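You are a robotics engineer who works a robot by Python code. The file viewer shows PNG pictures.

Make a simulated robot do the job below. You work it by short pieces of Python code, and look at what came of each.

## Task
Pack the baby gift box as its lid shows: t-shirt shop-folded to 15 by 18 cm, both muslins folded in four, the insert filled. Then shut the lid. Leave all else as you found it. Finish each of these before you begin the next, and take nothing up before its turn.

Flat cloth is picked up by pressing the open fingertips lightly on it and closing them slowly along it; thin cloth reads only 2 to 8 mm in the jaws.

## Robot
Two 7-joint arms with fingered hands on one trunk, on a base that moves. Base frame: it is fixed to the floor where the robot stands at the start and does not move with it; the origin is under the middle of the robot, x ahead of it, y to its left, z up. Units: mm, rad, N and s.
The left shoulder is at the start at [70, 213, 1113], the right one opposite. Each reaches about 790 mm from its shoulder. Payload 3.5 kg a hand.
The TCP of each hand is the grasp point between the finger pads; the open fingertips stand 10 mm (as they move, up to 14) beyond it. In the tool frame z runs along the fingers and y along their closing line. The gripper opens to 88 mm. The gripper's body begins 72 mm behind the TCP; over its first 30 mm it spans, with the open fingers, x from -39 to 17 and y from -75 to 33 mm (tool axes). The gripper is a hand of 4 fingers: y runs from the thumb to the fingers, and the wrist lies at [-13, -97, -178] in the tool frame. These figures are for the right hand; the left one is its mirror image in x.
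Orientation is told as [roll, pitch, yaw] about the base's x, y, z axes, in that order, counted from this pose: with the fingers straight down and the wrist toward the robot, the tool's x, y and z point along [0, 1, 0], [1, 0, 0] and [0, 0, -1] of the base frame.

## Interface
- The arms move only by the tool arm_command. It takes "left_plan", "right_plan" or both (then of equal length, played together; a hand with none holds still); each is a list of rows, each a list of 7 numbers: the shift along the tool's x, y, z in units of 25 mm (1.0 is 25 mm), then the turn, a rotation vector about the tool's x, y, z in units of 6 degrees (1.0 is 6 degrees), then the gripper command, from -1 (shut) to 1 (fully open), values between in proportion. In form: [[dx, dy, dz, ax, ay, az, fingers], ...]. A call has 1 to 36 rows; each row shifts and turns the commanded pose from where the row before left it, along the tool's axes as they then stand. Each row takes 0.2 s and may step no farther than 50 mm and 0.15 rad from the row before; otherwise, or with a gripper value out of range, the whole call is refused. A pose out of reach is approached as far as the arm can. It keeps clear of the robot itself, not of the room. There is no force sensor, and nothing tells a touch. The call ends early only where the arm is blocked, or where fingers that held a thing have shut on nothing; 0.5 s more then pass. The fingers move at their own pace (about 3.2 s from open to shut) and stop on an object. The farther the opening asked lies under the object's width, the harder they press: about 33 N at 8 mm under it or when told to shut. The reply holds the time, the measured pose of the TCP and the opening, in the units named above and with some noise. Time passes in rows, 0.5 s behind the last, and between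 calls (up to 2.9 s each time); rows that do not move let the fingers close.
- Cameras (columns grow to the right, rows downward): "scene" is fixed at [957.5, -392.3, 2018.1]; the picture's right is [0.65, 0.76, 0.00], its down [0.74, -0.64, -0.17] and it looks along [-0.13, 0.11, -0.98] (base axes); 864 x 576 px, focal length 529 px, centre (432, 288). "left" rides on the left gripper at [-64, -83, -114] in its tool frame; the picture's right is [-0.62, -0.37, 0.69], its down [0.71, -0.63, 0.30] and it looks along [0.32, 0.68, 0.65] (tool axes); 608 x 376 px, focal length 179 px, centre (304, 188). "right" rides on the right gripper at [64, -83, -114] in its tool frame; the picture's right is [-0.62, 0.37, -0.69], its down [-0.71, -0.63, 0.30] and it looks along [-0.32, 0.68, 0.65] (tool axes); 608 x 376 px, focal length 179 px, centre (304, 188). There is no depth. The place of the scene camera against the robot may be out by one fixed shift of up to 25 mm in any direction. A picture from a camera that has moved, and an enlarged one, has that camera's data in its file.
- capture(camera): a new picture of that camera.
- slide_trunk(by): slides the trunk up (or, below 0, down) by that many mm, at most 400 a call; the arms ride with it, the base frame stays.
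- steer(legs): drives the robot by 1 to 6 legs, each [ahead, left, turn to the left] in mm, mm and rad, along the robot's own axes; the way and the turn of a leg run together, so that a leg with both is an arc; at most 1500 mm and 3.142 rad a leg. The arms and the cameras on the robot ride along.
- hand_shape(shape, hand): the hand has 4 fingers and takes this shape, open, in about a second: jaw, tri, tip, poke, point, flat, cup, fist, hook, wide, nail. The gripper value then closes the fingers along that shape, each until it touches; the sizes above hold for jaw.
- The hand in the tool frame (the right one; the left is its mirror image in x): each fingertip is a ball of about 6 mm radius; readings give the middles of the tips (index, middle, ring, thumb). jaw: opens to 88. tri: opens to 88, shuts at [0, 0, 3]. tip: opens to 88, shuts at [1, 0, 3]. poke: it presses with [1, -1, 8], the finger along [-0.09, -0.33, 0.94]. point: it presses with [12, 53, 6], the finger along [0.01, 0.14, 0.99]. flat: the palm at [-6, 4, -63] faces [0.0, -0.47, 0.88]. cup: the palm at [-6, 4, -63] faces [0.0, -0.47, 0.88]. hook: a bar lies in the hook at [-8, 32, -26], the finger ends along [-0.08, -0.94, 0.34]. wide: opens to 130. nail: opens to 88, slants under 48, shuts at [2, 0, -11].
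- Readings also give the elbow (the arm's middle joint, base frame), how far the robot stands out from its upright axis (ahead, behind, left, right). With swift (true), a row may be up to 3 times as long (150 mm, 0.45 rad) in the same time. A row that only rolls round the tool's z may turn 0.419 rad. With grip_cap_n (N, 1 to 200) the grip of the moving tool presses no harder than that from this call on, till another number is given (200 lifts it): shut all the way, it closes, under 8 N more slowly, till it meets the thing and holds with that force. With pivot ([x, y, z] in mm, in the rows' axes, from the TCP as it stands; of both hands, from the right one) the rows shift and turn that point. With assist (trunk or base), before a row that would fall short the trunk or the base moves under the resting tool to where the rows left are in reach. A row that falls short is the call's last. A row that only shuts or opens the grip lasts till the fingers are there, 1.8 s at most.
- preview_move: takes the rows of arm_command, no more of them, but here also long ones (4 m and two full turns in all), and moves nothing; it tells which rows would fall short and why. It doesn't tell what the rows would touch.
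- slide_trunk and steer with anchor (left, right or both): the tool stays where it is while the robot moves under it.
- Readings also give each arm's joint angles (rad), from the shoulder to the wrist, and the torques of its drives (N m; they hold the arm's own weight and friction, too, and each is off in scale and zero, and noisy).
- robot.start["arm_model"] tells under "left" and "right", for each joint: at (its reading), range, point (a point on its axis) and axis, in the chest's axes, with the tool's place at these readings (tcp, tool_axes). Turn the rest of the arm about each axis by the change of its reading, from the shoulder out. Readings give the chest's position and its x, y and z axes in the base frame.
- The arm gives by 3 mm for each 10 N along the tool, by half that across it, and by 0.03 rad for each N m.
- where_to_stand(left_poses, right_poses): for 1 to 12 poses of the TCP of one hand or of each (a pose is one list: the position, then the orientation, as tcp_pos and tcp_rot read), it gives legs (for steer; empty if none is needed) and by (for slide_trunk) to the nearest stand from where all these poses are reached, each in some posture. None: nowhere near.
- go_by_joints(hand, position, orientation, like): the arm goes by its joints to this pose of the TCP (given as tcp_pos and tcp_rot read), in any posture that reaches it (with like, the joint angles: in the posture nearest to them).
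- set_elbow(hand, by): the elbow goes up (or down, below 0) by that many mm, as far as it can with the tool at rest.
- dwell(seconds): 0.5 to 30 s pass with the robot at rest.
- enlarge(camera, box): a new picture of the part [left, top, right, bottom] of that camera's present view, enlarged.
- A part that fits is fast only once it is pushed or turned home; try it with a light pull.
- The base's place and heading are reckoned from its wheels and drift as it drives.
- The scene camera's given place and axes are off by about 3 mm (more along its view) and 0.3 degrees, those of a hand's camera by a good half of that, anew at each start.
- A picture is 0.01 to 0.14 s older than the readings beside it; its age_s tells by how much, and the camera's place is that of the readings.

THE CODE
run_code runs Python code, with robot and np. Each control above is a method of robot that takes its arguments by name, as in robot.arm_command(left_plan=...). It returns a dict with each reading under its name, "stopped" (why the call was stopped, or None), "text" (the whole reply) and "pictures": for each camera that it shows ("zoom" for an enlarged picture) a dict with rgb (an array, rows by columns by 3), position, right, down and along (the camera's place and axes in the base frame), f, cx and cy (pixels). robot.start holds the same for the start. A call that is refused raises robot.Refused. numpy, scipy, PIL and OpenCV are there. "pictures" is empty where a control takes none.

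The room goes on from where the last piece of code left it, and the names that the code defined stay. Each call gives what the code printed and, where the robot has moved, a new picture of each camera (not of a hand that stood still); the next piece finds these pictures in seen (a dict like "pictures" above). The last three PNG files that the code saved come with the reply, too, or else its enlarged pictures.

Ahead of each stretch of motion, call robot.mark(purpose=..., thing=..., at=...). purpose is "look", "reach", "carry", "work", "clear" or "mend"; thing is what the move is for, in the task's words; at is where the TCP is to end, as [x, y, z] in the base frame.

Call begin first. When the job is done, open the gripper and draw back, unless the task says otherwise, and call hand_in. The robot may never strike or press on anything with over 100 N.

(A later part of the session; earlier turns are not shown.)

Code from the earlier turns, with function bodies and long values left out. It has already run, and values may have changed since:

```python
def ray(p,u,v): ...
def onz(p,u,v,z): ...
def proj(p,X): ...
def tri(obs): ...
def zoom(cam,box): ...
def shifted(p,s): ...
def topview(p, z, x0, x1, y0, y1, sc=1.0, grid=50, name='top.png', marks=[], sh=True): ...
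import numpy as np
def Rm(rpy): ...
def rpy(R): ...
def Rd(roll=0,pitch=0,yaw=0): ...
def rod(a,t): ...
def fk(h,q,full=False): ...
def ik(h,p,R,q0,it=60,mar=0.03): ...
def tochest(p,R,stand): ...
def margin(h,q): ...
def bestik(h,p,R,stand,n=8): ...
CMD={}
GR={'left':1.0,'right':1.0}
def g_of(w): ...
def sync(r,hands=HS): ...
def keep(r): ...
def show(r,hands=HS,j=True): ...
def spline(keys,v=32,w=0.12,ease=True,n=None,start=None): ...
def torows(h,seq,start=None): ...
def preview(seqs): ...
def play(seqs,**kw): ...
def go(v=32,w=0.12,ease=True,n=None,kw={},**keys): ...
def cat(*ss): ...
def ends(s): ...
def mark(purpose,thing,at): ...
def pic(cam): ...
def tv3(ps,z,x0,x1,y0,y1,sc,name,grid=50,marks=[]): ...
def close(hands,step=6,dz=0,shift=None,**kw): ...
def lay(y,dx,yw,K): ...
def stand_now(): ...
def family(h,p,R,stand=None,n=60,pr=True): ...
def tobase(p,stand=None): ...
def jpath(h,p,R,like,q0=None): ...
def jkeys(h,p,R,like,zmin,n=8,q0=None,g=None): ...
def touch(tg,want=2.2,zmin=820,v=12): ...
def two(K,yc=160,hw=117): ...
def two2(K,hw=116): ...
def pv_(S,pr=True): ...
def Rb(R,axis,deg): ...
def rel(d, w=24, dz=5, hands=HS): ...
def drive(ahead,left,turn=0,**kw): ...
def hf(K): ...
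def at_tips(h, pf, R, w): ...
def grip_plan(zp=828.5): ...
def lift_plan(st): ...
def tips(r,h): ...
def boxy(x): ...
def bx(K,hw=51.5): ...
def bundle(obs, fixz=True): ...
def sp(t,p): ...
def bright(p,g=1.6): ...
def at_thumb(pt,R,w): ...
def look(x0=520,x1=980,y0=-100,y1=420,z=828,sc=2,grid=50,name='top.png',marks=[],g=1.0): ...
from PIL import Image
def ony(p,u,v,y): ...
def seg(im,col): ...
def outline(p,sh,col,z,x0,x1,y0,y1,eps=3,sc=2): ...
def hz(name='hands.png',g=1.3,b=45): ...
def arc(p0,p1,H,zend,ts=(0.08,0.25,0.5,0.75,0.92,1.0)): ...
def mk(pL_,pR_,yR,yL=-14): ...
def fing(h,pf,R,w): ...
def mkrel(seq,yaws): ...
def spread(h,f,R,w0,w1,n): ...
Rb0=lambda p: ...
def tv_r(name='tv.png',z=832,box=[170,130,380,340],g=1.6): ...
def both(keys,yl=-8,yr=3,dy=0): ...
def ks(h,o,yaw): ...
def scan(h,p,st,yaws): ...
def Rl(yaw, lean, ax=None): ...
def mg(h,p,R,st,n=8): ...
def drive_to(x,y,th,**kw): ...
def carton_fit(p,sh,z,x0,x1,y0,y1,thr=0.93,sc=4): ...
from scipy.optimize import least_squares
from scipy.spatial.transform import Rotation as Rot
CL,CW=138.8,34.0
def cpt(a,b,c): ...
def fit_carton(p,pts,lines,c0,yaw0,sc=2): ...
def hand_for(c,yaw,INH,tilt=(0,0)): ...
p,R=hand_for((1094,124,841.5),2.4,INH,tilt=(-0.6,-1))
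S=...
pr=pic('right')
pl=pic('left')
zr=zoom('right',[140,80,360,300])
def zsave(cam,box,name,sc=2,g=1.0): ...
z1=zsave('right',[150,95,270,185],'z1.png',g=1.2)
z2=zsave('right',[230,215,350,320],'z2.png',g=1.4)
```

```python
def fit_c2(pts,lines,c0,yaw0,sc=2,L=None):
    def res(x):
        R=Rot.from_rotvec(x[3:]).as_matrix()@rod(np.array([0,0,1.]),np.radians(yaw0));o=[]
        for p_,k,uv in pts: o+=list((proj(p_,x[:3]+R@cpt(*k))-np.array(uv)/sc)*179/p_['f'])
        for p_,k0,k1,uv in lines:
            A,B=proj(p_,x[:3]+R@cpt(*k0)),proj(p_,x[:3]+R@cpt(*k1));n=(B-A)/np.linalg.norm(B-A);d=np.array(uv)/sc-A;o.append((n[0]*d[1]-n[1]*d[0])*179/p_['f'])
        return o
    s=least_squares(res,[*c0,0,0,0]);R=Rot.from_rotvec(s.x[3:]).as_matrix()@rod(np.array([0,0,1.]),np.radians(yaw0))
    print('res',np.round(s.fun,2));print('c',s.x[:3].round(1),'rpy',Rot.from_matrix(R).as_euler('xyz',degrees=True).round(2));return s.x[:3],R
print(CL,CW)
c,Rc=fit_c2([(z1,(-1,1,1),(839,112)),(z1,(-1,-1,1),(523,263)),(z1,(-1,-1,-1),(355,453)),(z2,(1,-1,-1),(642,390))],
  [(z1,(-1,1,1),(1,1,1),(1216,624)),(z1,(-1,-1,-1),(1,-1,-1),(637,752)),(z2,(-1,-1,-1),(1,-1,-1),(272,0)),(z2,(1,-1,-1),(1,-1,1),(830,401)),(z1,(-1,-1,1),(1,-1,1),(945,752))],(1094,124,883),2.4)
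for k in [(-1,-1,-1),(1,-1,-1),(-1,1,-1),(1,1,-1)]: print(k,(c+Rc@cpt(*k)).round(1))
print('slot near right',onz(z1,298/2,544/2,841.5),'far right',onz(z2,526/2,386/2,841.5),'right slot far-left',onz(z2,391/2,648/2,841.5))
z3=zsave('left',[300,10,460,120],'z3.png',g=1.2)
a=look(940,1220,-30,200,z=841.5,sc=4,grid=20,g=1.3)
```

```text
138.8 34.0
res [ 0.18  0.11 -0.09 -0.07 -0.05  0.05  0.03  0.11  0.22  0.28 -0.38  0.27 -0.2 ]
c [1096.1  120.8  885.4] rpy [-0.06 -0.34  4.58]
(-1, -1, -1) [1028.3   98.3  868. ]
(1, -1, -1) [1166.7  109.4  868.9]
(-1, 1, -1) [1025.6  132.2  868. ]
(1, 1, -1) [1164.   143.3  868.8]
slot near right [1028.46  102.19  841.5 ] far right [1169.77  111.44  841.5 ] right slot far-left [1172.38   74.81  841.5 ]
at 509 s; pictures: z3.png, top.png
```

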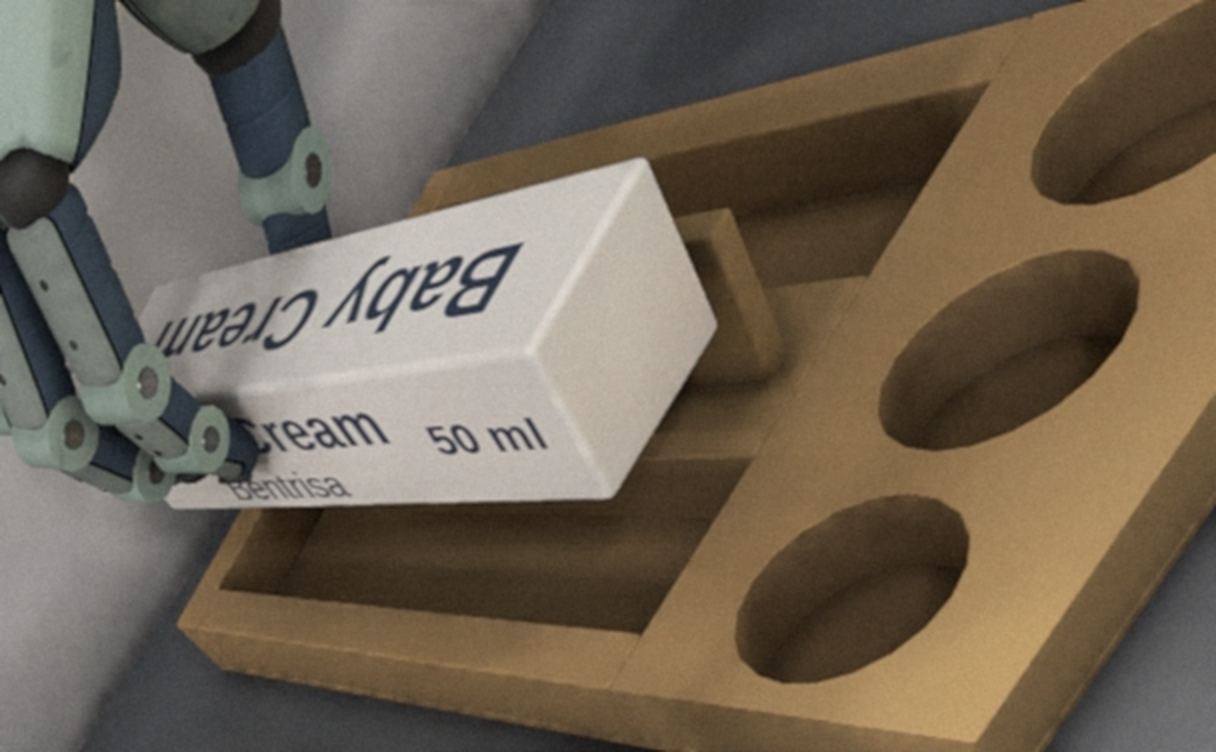

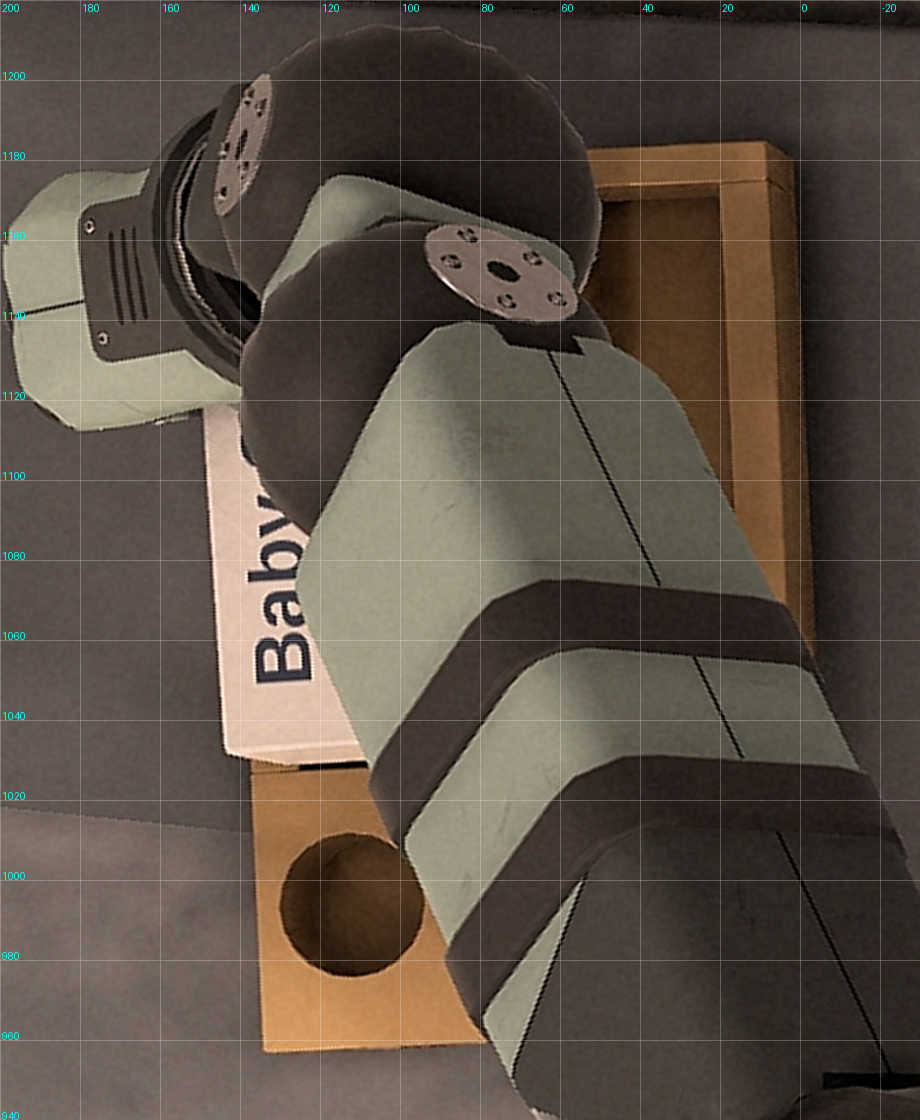

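```python
cl,Rcl=fit_c2([(z3,(-1,-1,1),(642,154)),(z3,(-1,1,1),(530,352)),(z3,(-1,1,-1),(612,500)),(z3,(-1,-1,-1),(719,326)),(z3,(1,-1,1),(152,286)),(z3,(1,1,-1),(169,508))],[],(1094,124,883),2.4)
for k in [(-1,-1,-1),(1,-1,-1),(-1,1,-1),(1,1,-1)]: print(k,(cl+Rcl@cpt(*k)).round(1))
for n,uv in [('L near-left',(638,634)),('L far-left',(219,588)),('L near-right',(752,459)),('R near-left',(869,276)),('R near-right',(991,82)),('far-left outer',(179,625)),('far-right outer',(432,172)),('near-left outer',(975,740))]:
    print(n,onz(z3,uv[0]/2,uv[1]/2,841.5).round(1))
```

```text
res [ 0.48  0.09 -0.16  0.14 -0.11 -0.08 -0.29 -0.26  0.05 -0.16  0.01  0.31]
c [1094.1  127.8  889.9] rpy [ 0.81 -0.45  5.76]
(-1, -1, -1) [1026.9  104.1  872.1]
(1, -1, -1) [1165.   118.1  873.2]
(-1, 1, -1) [1023.4  138.   872.6]
(1, 1, -1) [1161.5  151.9  873.7]
L near-left [1027.6  144.4  841.5]
L far-left [1172.2  153.3  841.5]
L near-right [1029.5  106.7  841.5]
R near-left [1031.9   69.2  841.5]
R near-right [1034.8   31.2  841.5]
far-left outer [1180.3  166.4  841.5]
far-right outer [1192.9   27.9  841.5]
near-left outer [954.9 151.2 841.5]
at 509 s; pictures: none, as the robot has not moved
```

```python
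def shift_about(h,c,d,dyaw=0,tilt=(0,0)):
    p0,R0=CMD[h];dR=Rot.from_euler('xyz',[tilt[0],tilt[1],dyaw],degrees=True).as_matrix()
    return np.array(c)+np.array(d)+dR@(p0-np.array(c)),dR@R0
p,R=shift_about('right',c,(1.8,4.6,-22),-1.5,(0,0.3))
mark('carry','cream carton into the left slot of the insert',p)
r=go(v=12,right=[(p,R,GR['right'])])
print(r['right_tcp_pos'],r['right_opening'] if 'right_opening' in r else r.keys())
z1=zsave('right',[150,95,270,185],'z1.png',g=1.2)
z2=zsave('right',[230,215,350,320],'z2.png',g=1.4)
z3=zsave('left',[300,20,460,130],'z3.png',g=1.2)
```

```text
[1121.7, 127.1, 871.1] dict_keys(['stopped', 'text', 'time', 'left_tcp_pos', 'left_tcp_rot', 'left_gripper_width', 'left_shape', 'left_fingertips', 'left_joint angles', 'left_joint torques', 'left_elbow', 'right_tcp_pos', 'right_tcp_rot', 'right_gripper_width', 'right_shape', 'right_fingertips', 'right_joint angles', 'right_joint torques', 'right_elbow', "right joints allow a turn about the tool's z of", 'trunk travel left (down, up)', 'robot x, y, heading', 'stands out', 'chest position', 'chest axes', 'pictures'])
at 510 s; pictures: scene, right, z1.png, z2.png, z3.png
```

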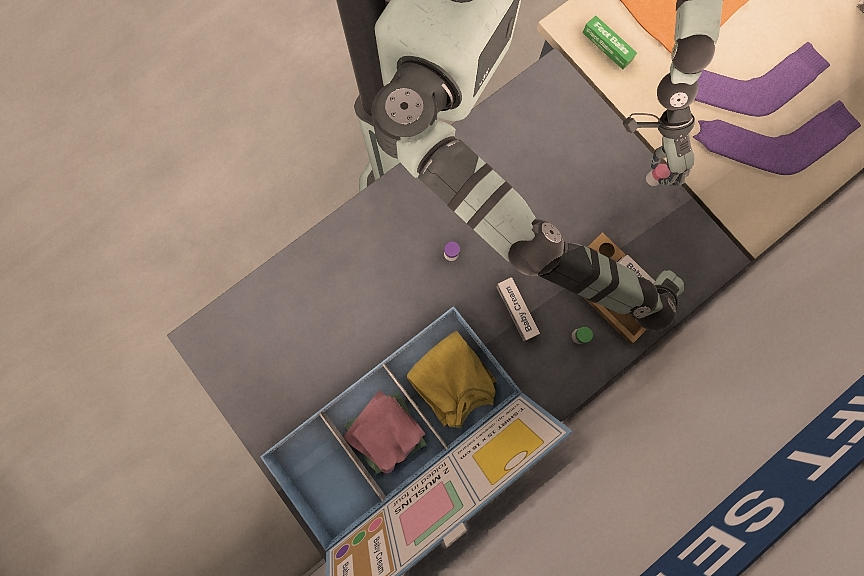

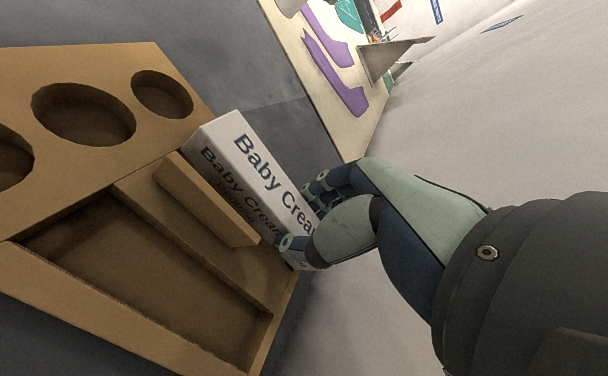

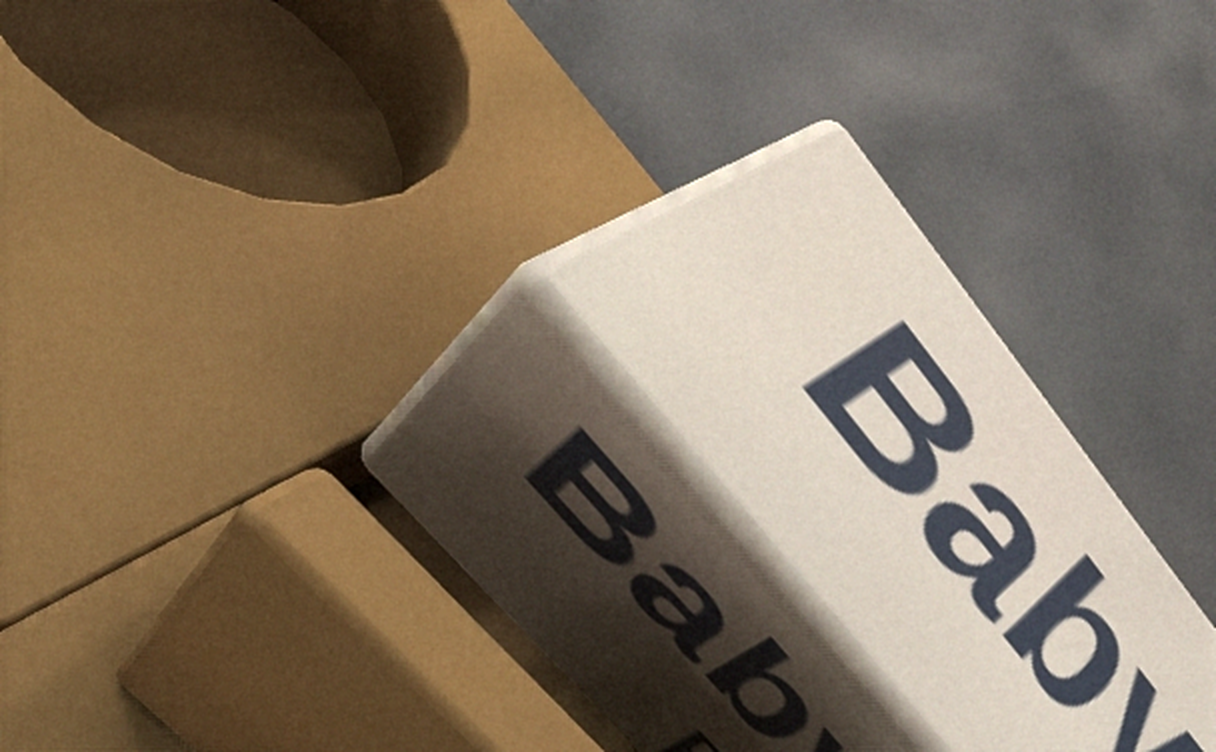

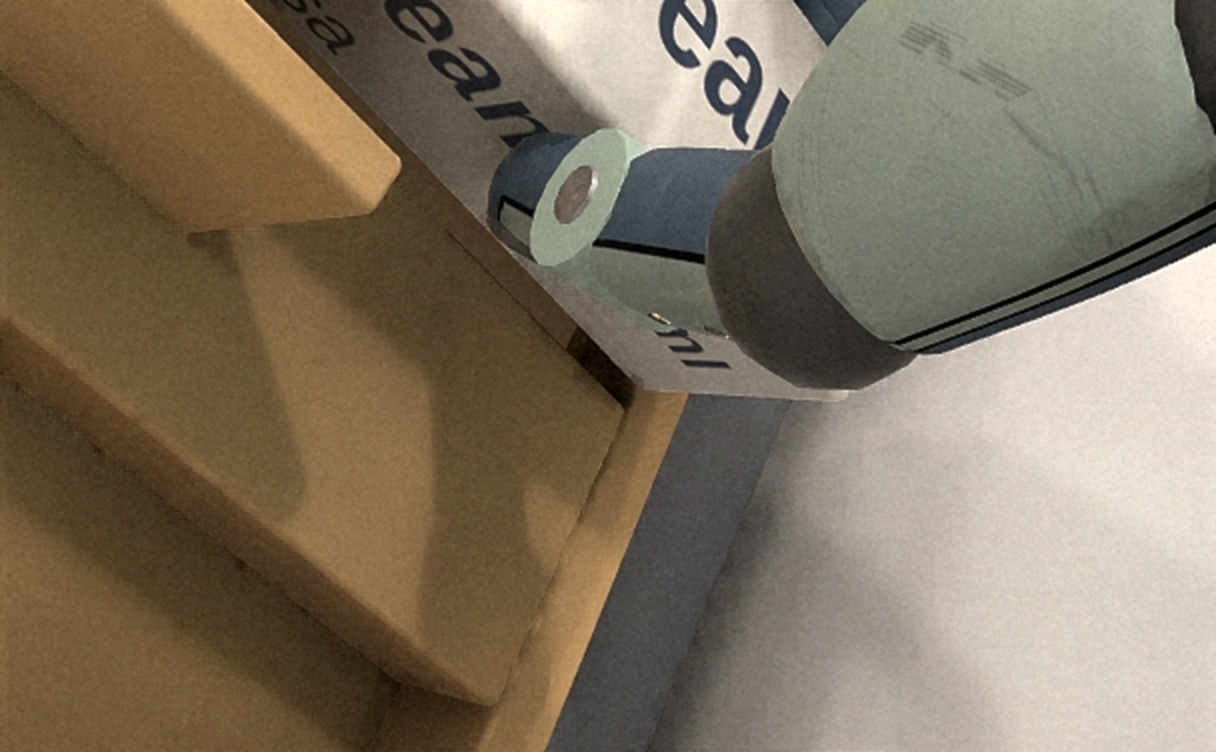

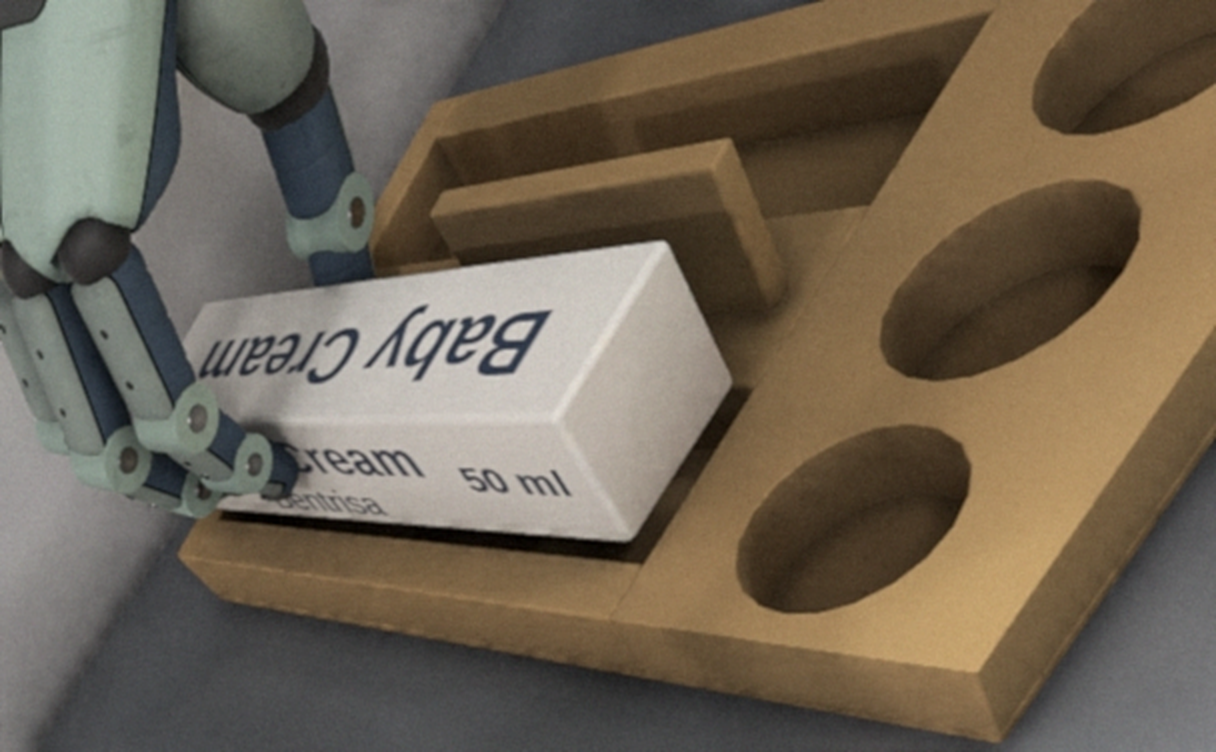

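```python
c,Rc=fit_c2([(z1,(-1,1,1),(839,113)),(z1,(-1,-1,1),(523,263)),(z1,(-1,-1,-1),(356,453)),(z2,(1,-1,-1),(642,390))],
  [(z1,(-1,1,1),(1,1,1),(1216,624)),(z1,(-1,-1,-1),(1,-1,-1),(637,752)),(z2,(-1,-1,-1),(1,-1,-1),(272,0)),(z2,(1,-1,-1),(1,-1,1),(830,401)),(z1,(-1,-1,1),(1,-1,1),(945,752))],(1094,124,863),2.4)
for k in [(-1,-1,-1),(1,-1,-1),(-1,1,-1),(1,1,-1)]: print(k,(c+Rc@cpt(*k)).round(1))
print('near edge',onz(z1,0,628/2,841.5),onz(z1,360/2,438/2,841.5),'far right',onz(z2,624/2,407/2,841.5),onz(z2,448/2,232/2,841.5))
cl,Rcl=fit_c2([(z3,(-1,-1,1),(667,238)),(z3,(-1,1,1),(554,419)),(z3,(-1,1,-1),(632,544)),(z3,(-1,-1,-1),(734,386)),(z3,(1,-1,1),(205,302))],[(z3,(-1,1,-1),(1,1,-1),(230,511))],(1094,124,863),2.4)
for k in [(-1,-1,-1),(1,-1,-1),(-1,1,-1),(1,1,-1)]: print(k,(cl+Rcl@cpt(*k)).round(1))
for n,uv in [('L near-left',(642,563)),('L far-left',(220,519)),('L near-right',(752,389))]:
    print(n,onz(z3,uv[0]/2,uv[1]/2,845.5).round(1))
```

```text
res [ 0.17  0.07 -0.07 -0.06 -0.07  0.07  0.03  0.13  0.19  0.32 -0.36  0.27 -0.2 ]
c [1097.5  126.1  862.6] rpy [-0.45  0.15  3.18]
(-1, -1, -1) [1029.1  105.1  845.9]
(1, -1, -1) [1167.7  112.8  845.5]
(-1, 1, -1) [1027.2  139.   845.6]
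(1, 1, -1) [1165.8  146.7  845.2]
near edge [1029.01   79.02  841.5 ] [1027.31  108.56  841.5 ] far right [1169.48  111.47  841.5 ] [1131.31  108.85  841.5 ]
res [ 0.2   0.13  0.06  0.03 -0.34  0.07  0.04 -0.32  0.03  0.02  0.09]
c [1094.4  133.6  867.4] rpy [1.28 0.28 3.97]
(-1, -1, -1) [1026.2  112.2  850.3]
(1, -1, -1) [1164.7  121.8  849.6]
(-1, 1, -1) [1023.8  146.1  851.1]
(1, 1, -1) [1162.3  155.7  850.4]
L near-left [1023.5  146.2  845.5]
L far-left [1165.4  155.3  845.5]
L near-right [1026.1  109.5  845.5]
at 510 s; pictures: none, as the robot has not moved
```

```python
p,R=CMD['right'];p=p+[0,-0.3,-18.5]
mark('carry','cream carton into the left slot of the insert',p)
r=go(v=8,right=[(p,R,GR['right'])])
print(r['right_tcp_pos'],r['right_gripper_width'],tips(r,'right'),r['stopped'])
z1=zsave('right',[140,80,360,300],'z1.png',g=1.2)
z3=zsave('left',[300,20,460,130],'z3.png',g=1.2)
```

```text
[1121.8, 127.0, 852.7] 25.4 [[1115.3  147.3  849.2]
 [1130.3  148.4  851.6]
 [1142.7  149.3  855.1]
 [1123.4  106.3  850. ]] None
at 511 s; pictures: scene, right, z1.png, z3.png
```

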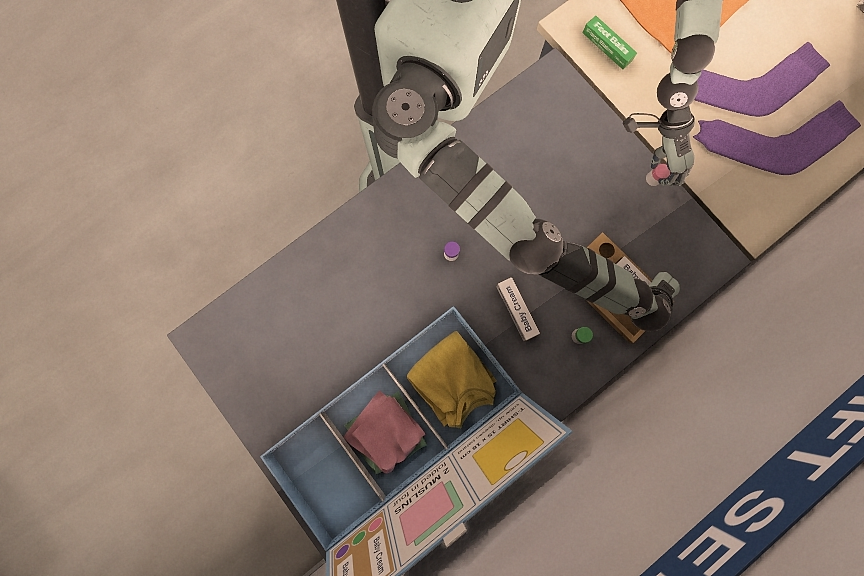

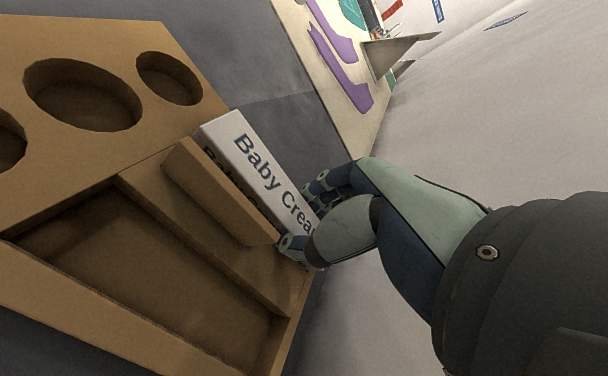

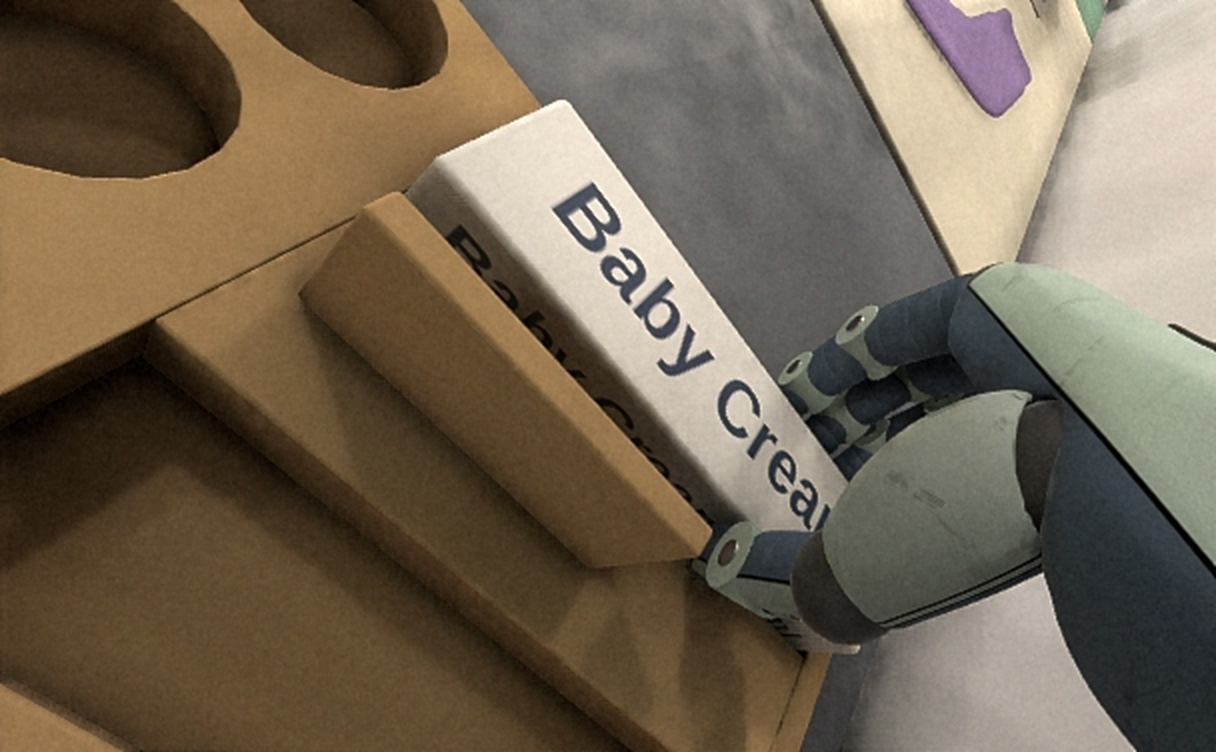

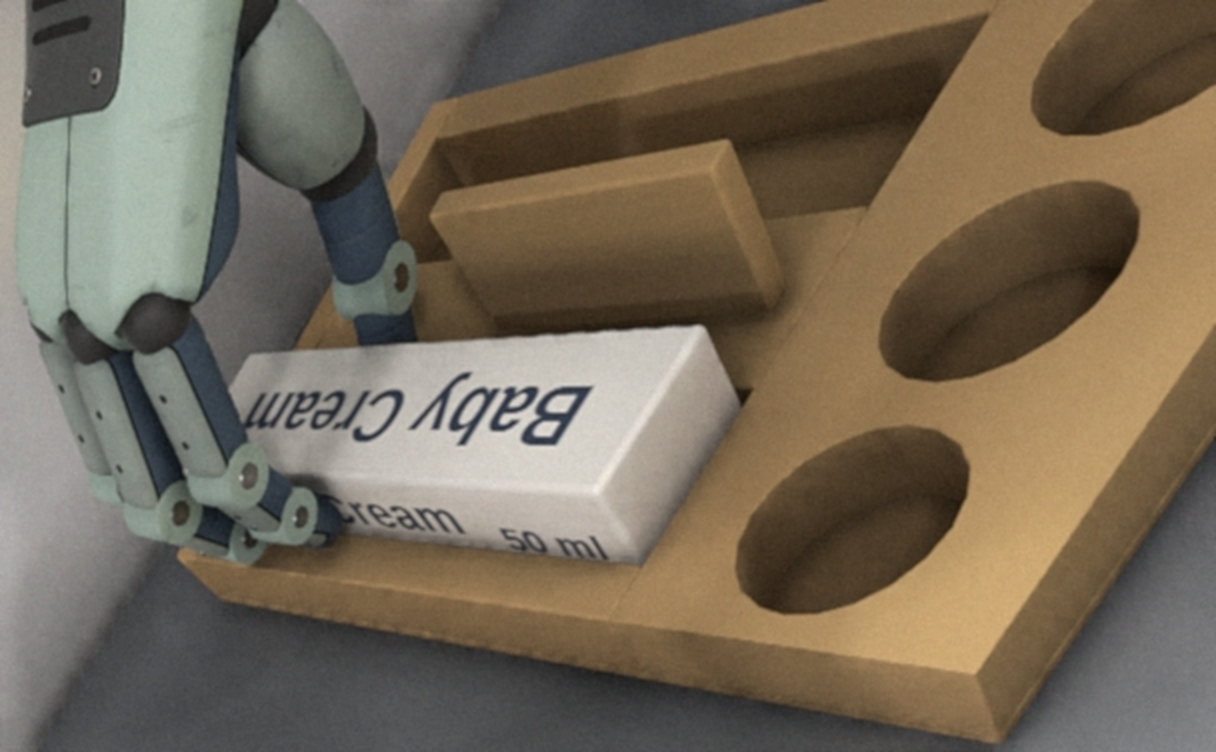

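```python
a=look(1040,1160,-130,-10,z=872,sc=5,grid=10,g=1.3)
p,R=CMD['right']
Rg=Rd(0,0,80);pg=np.array([1096.5,-53,866])+2*Rg[:,0]
print(mg('right',pg,Rg,stand_now()) if callable(stand_now) else mg('right',pg,Rg,stand_now))
print(mg('right',np.array([995.5,82,868]),Rd(0,0,90),stand_now()) if callable(stand_now) else '')
```

```text
1.01
0.91
at 511 s; pictures: top.png
```

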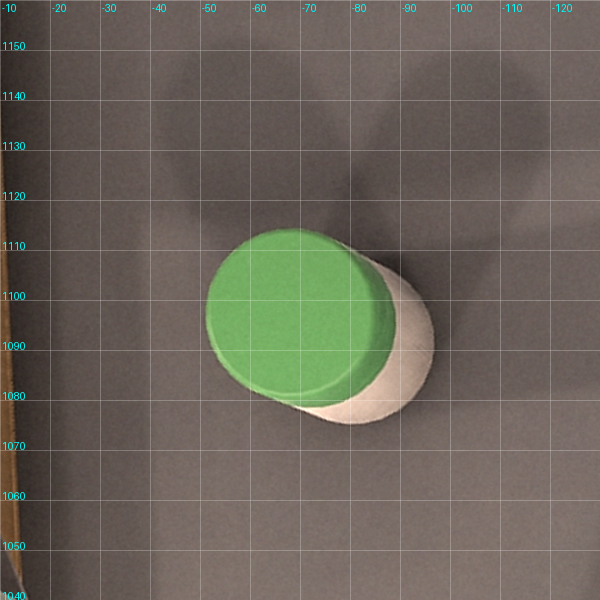

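```python
p,R=CMD['right']
Rg=Rd(0,0,90);pg=np.array([1098,-54,866.])+2*Rg[:,0]
mark('clear','cream carton',p+[0,0,45])
r=go(n=3,right=[(p,R,g_of(42))])
mark('reach','green jar',pg+[0,0,36])
S=spline(dict(right=[(p+[0,0,28],R,g_of(44)),(p+[-4,-30,58],R,g_of(50)),(pg+[3,45,52],Rg,g_of(58)),(pg+[0,0,34],Rg,g_of(60))]),v=26)
if pv_(S): r=play(S)
print(r['right_tcp_pos'],r['right_gripper_width'],r['stopped'])
pr=pic('right');topview(bright(pr,1.3),872,1040,1160,-120,0,5,grid=10,name='t.png',sh=False)
z3=zsave('left',[300,20,460,130],'z3.png',g=1.2)
```

```text
11 rows: every row is in reach
[1096.5, -53.5, 900.4] 60.3 None
at 516 s; pictures: scene, right, t.png, z3.png
```

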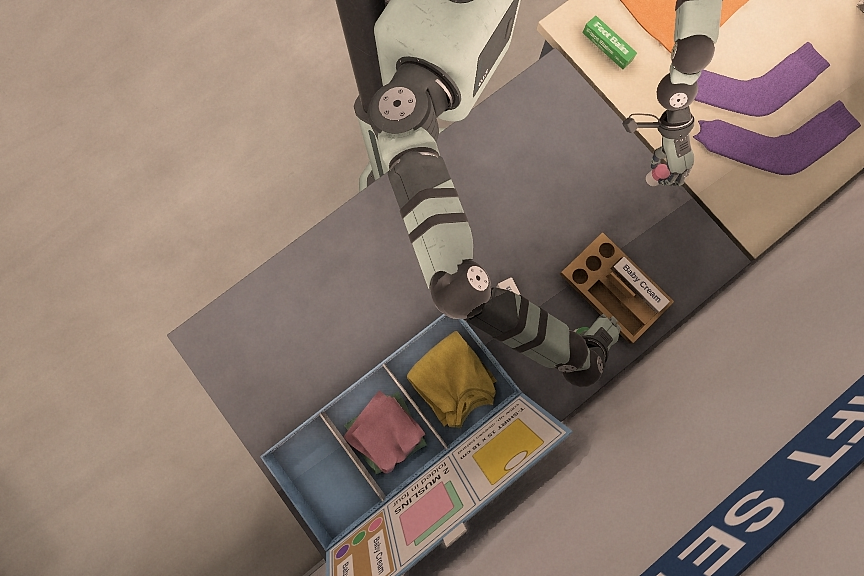

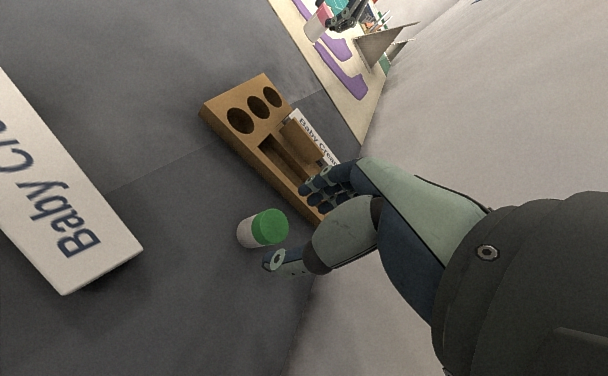

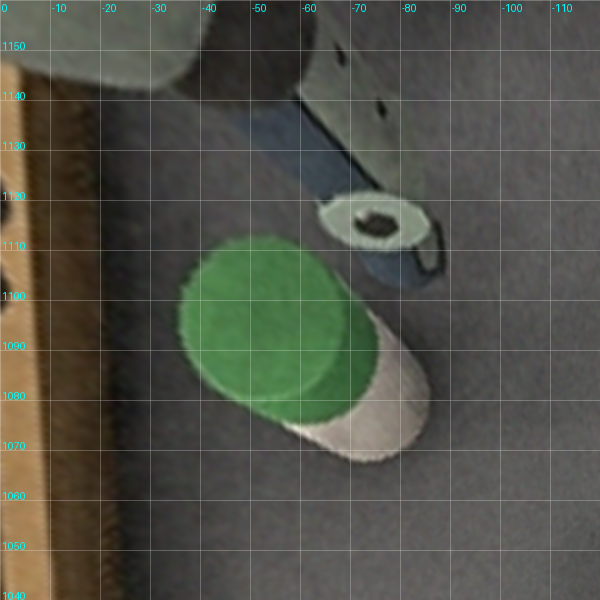

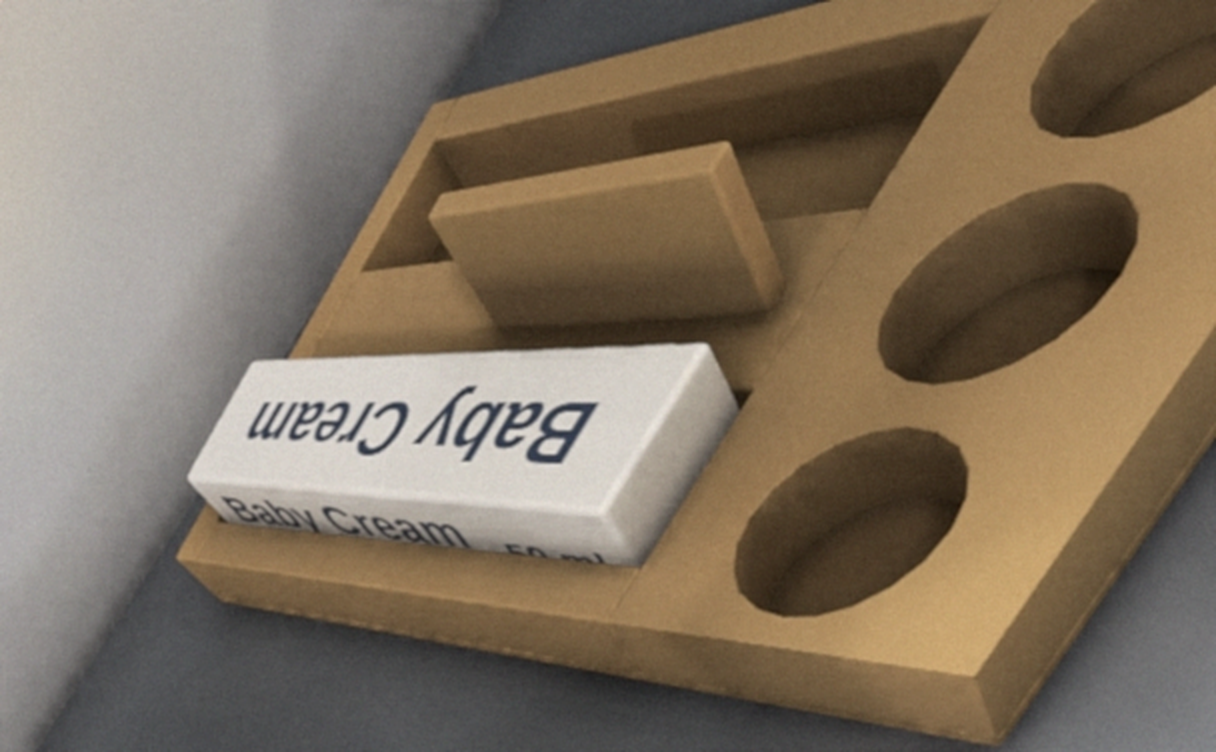

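```python
pg=np.array([1094.5,-52.7,866.])
mark('reach','green jar',pg)
r=go(v=14,right=[(pg,Rg,g_of(46))])
r=go(n=1,right=[(pg,Rg,g_of(20))])
print(r['right_tcp_pos'],r['right_gripper_width'],tips(r,'right'),r['stopped'])
z1=zsave('right',[220,150,360,290],'z1.png',g=1.2)
```

```text
[1094.4, -52.7, 866.2] 24.4 [[1089.2  -32.4  863.5]
 [1104.3  -31.2  863.2]
 [1117.   -38.9  865.9]
 [1095.3  -70.8  864.3]] None
at 519 s; pictures: scene, right, z1.png
```

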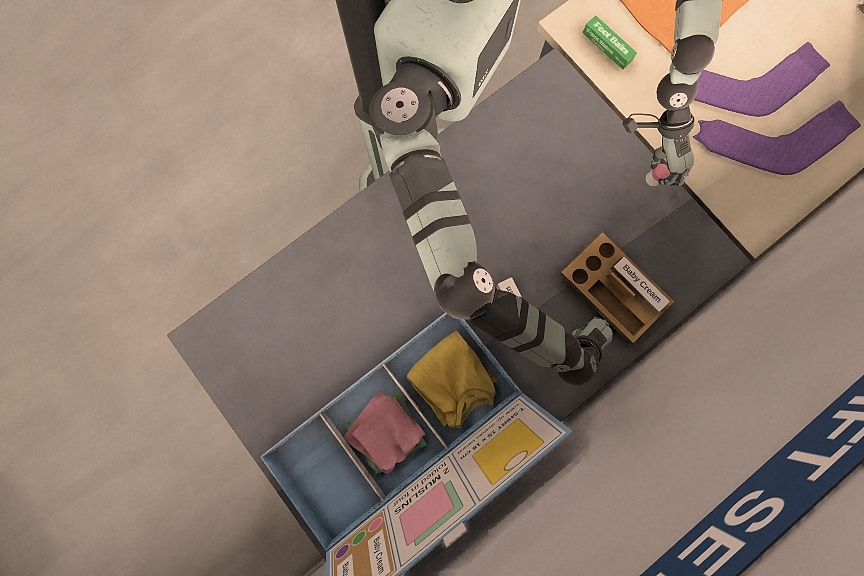

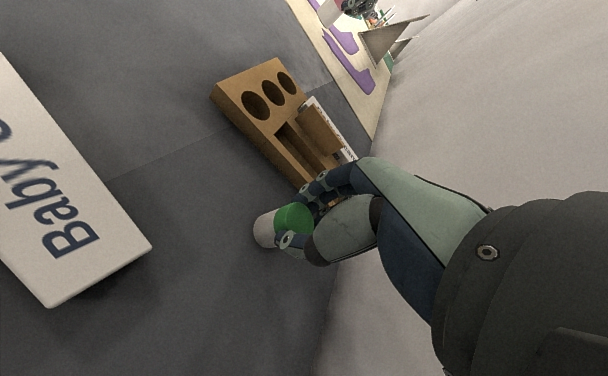

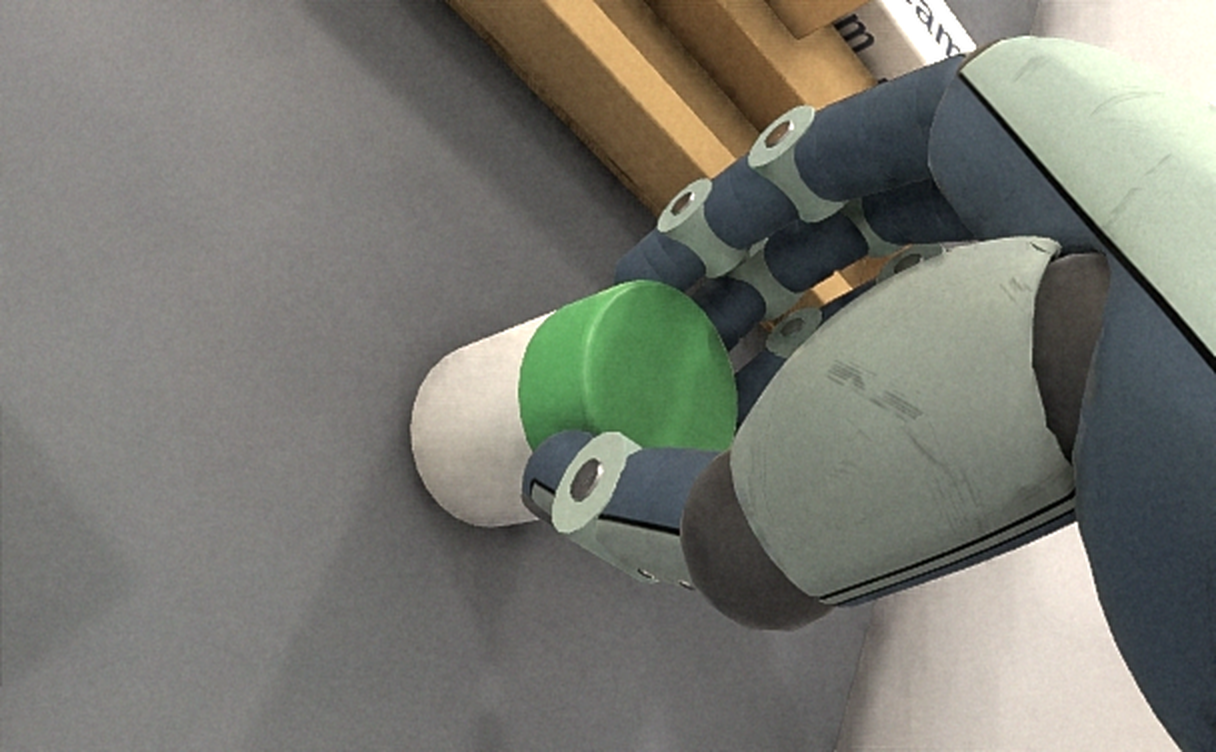

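```python
pm=np.array([995.5-2,82,893.])
mark('carry','green jar into the middle hole',pm)
g=GR['right']
S=spline(dict(right=[(pg+[-3,0,26],Rg,g),([1040,-12,916],Rg,g),([999,62,910],Rg,g),(pm,Rg,g)]),v=22)
if pv_(S): r=play(S)
print(r['right_tcp_pos'],r['right_gripper_width'],r['stopped'])
z1=zsave('right',[200,160,340,290],'z1.png',g=1.3)
z3=zsave('left',[370,0,510,110],'z3.png',g=1.2)
```

```text
11 rows: every row is in reach
[993.7, 82.0, 892.4] 25.0 None
at 522 s; pictures: scene, right, z1.png, z3.png
```

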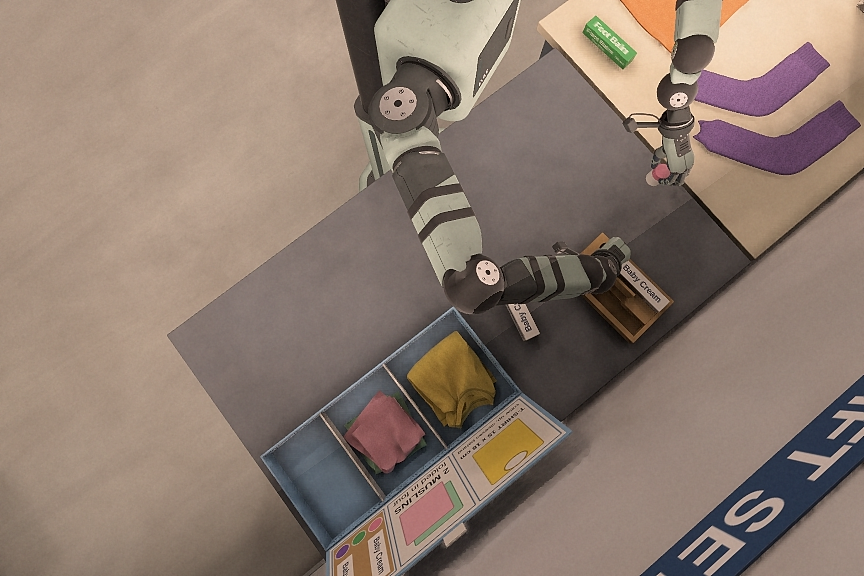

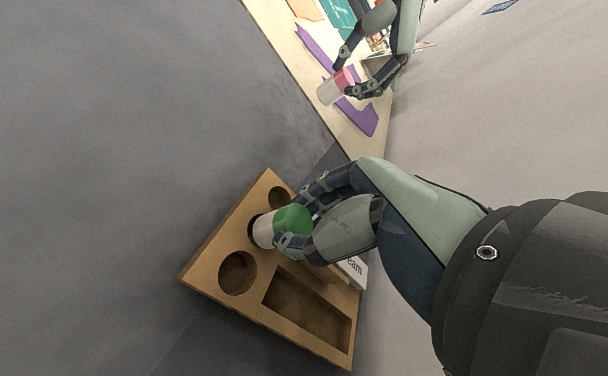

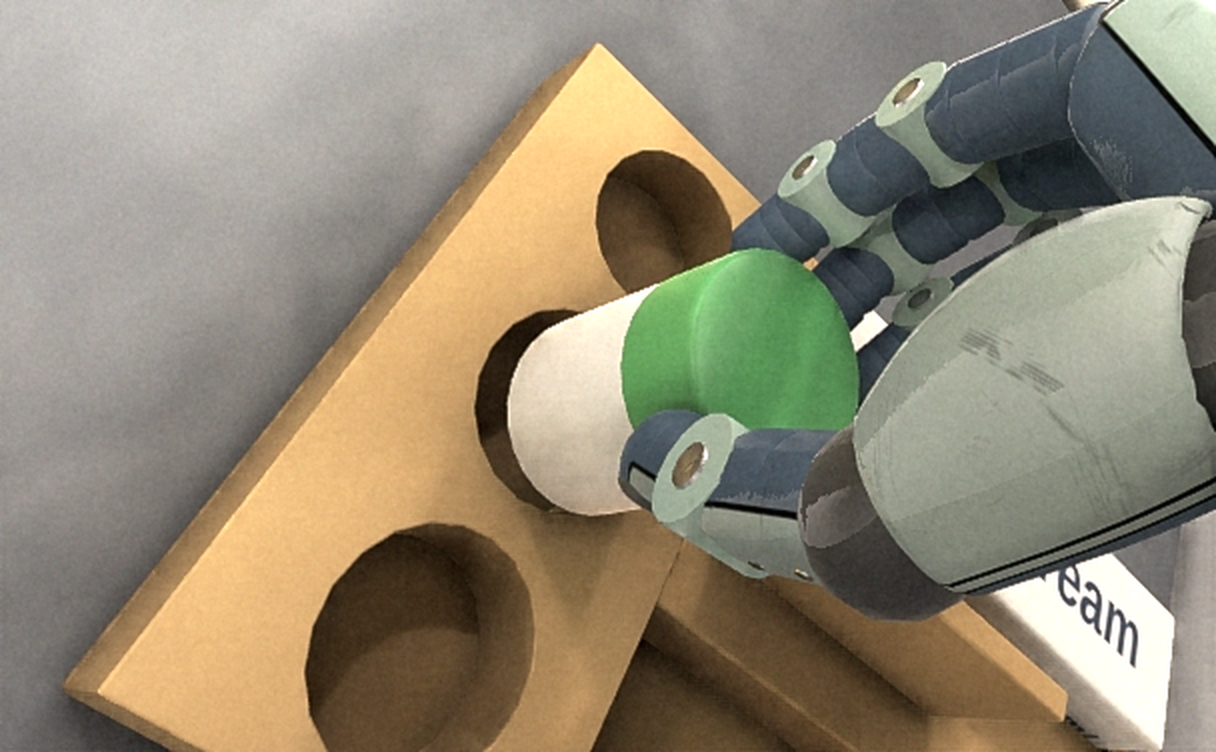

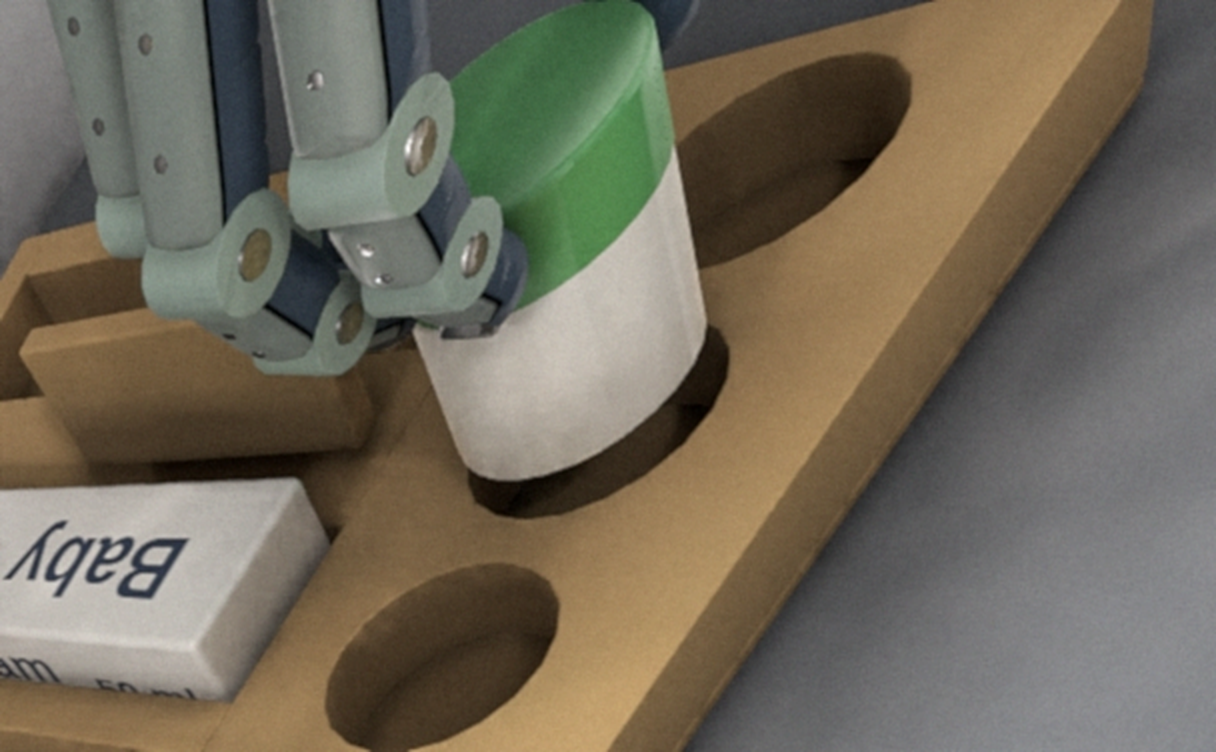

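```python
def circ(p_,uvs,z,r=None,sc=2):
    P=np.array([onz(p_,u/sc,v/sc,z)[:2] for u,v in uvs])
    f=lambda x:np.linalg.norm(P-x[:2],axis=1)-(x[2] if r is None else r)
    s=least_squares(f,[*P.mean(0),17]);return np.round(s.x if r is None else [*s.x[:2],r],1),np.round(np.abs(s.fun).max(),2)
hR=[(575,311),(530,316),(492,349),(475,400),(486,456),(520,496),(550,511)]
jR=[(560,321),(527,350),(509,400),(517,457),(550,500),(595,515)]
print('R cam hole',circ(z1,hR,841.5),circ(z1,hR,841.5,18),'holeR',circ(z1,[(440,522),(370,548),(318,610),(305,680),(325,735),(500,735),(533,660),(520,580),(485,537)],841.5))
for z in (846,848,850): print(z,'jar',circ(z1,jR,z),circ(z1,jR,z,16))
hL=[(712,325),(729,355),(712,410),(660,465),(590,505),(525,518),(480,502),(469,478)]
jL=[(706,335),(685,385),(630,435),(570,467),(510,480),(476,471)]
print('L cam hole',circ(z3,hL,845.5),circ(z3,hL,845.5,18))
for z in (850,852,854): print(z,'jar',circ(z3,jL,z),circ(z3,jL,z,16))
```

```text
R cam hole (array([994.9,  82.2,  17.7]), np.float64(0.2)) (array([995.2,  82.3,  18. ]), np.float64(0.31)) holeR (array([997.8,  38.4,  17.9]), np.float64(0.61))
846 jar (array([998.3,  83.1,  17.5]), np.float64(0.06)) (array([997.1,  81.7,  16. ]), np.float64(1.14))
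848 jar (array([997.5,  82. ,  17.2]), np.float64(0.06)) (array([996.4,  80.8,  16. ]), np.float64(0.96))
850 jar (array([996.6,  81. ,  17. ]), np.float64(0.06)) (array([995.7,  80. ,  16. ]), np.float64(0.79))
L cam hole (array([992.8,  88.3,  17.9]), np.float64(0.17)) (array([992.8,  88.2,  18. ]), np.float64(0.24))
850 jar (array([995.8,  85.8,  16.8]), np.float64(0.29)) (array([995.1,  86.6,  16. ]), np.float64(0.63))
852 jar (array([994.2,  87.5,  16.7]), np.float64(0.29)) (array([993.6,  88.1,  16. ]), np.float64(0.52))
854 jar (array([992.6,  89.3,  16.5]), np.float64(0.28)) (array([992.2,  89.7,  16. ]), np.float64(0.4))
at 522 s; pictures: none, as the robot has not moved
```

```python
pm=pm+[-1.6,0.6,0]
mark('carry','green jar into the middle hole',[pm[0],pm[1],869])
r=go(v=8,right=[([pm[0],pm[1],889],Rg,g),([pm[0],pm[1],869.3],Rg,g)])
print(r['right_tcp_pos'],r['right_gripper_width'],r['stopped'])
z1=zsave('right',[200,160,340,290],'z1.png',g=1.3)
z3=zsave('left',[370,0,510,110],'z3.png',g=1.2)
```

```text
[992.2, 82.4, 868.6] 25.0 None
at 523 s; pictures: scene, right, z1.png, z3.png
```

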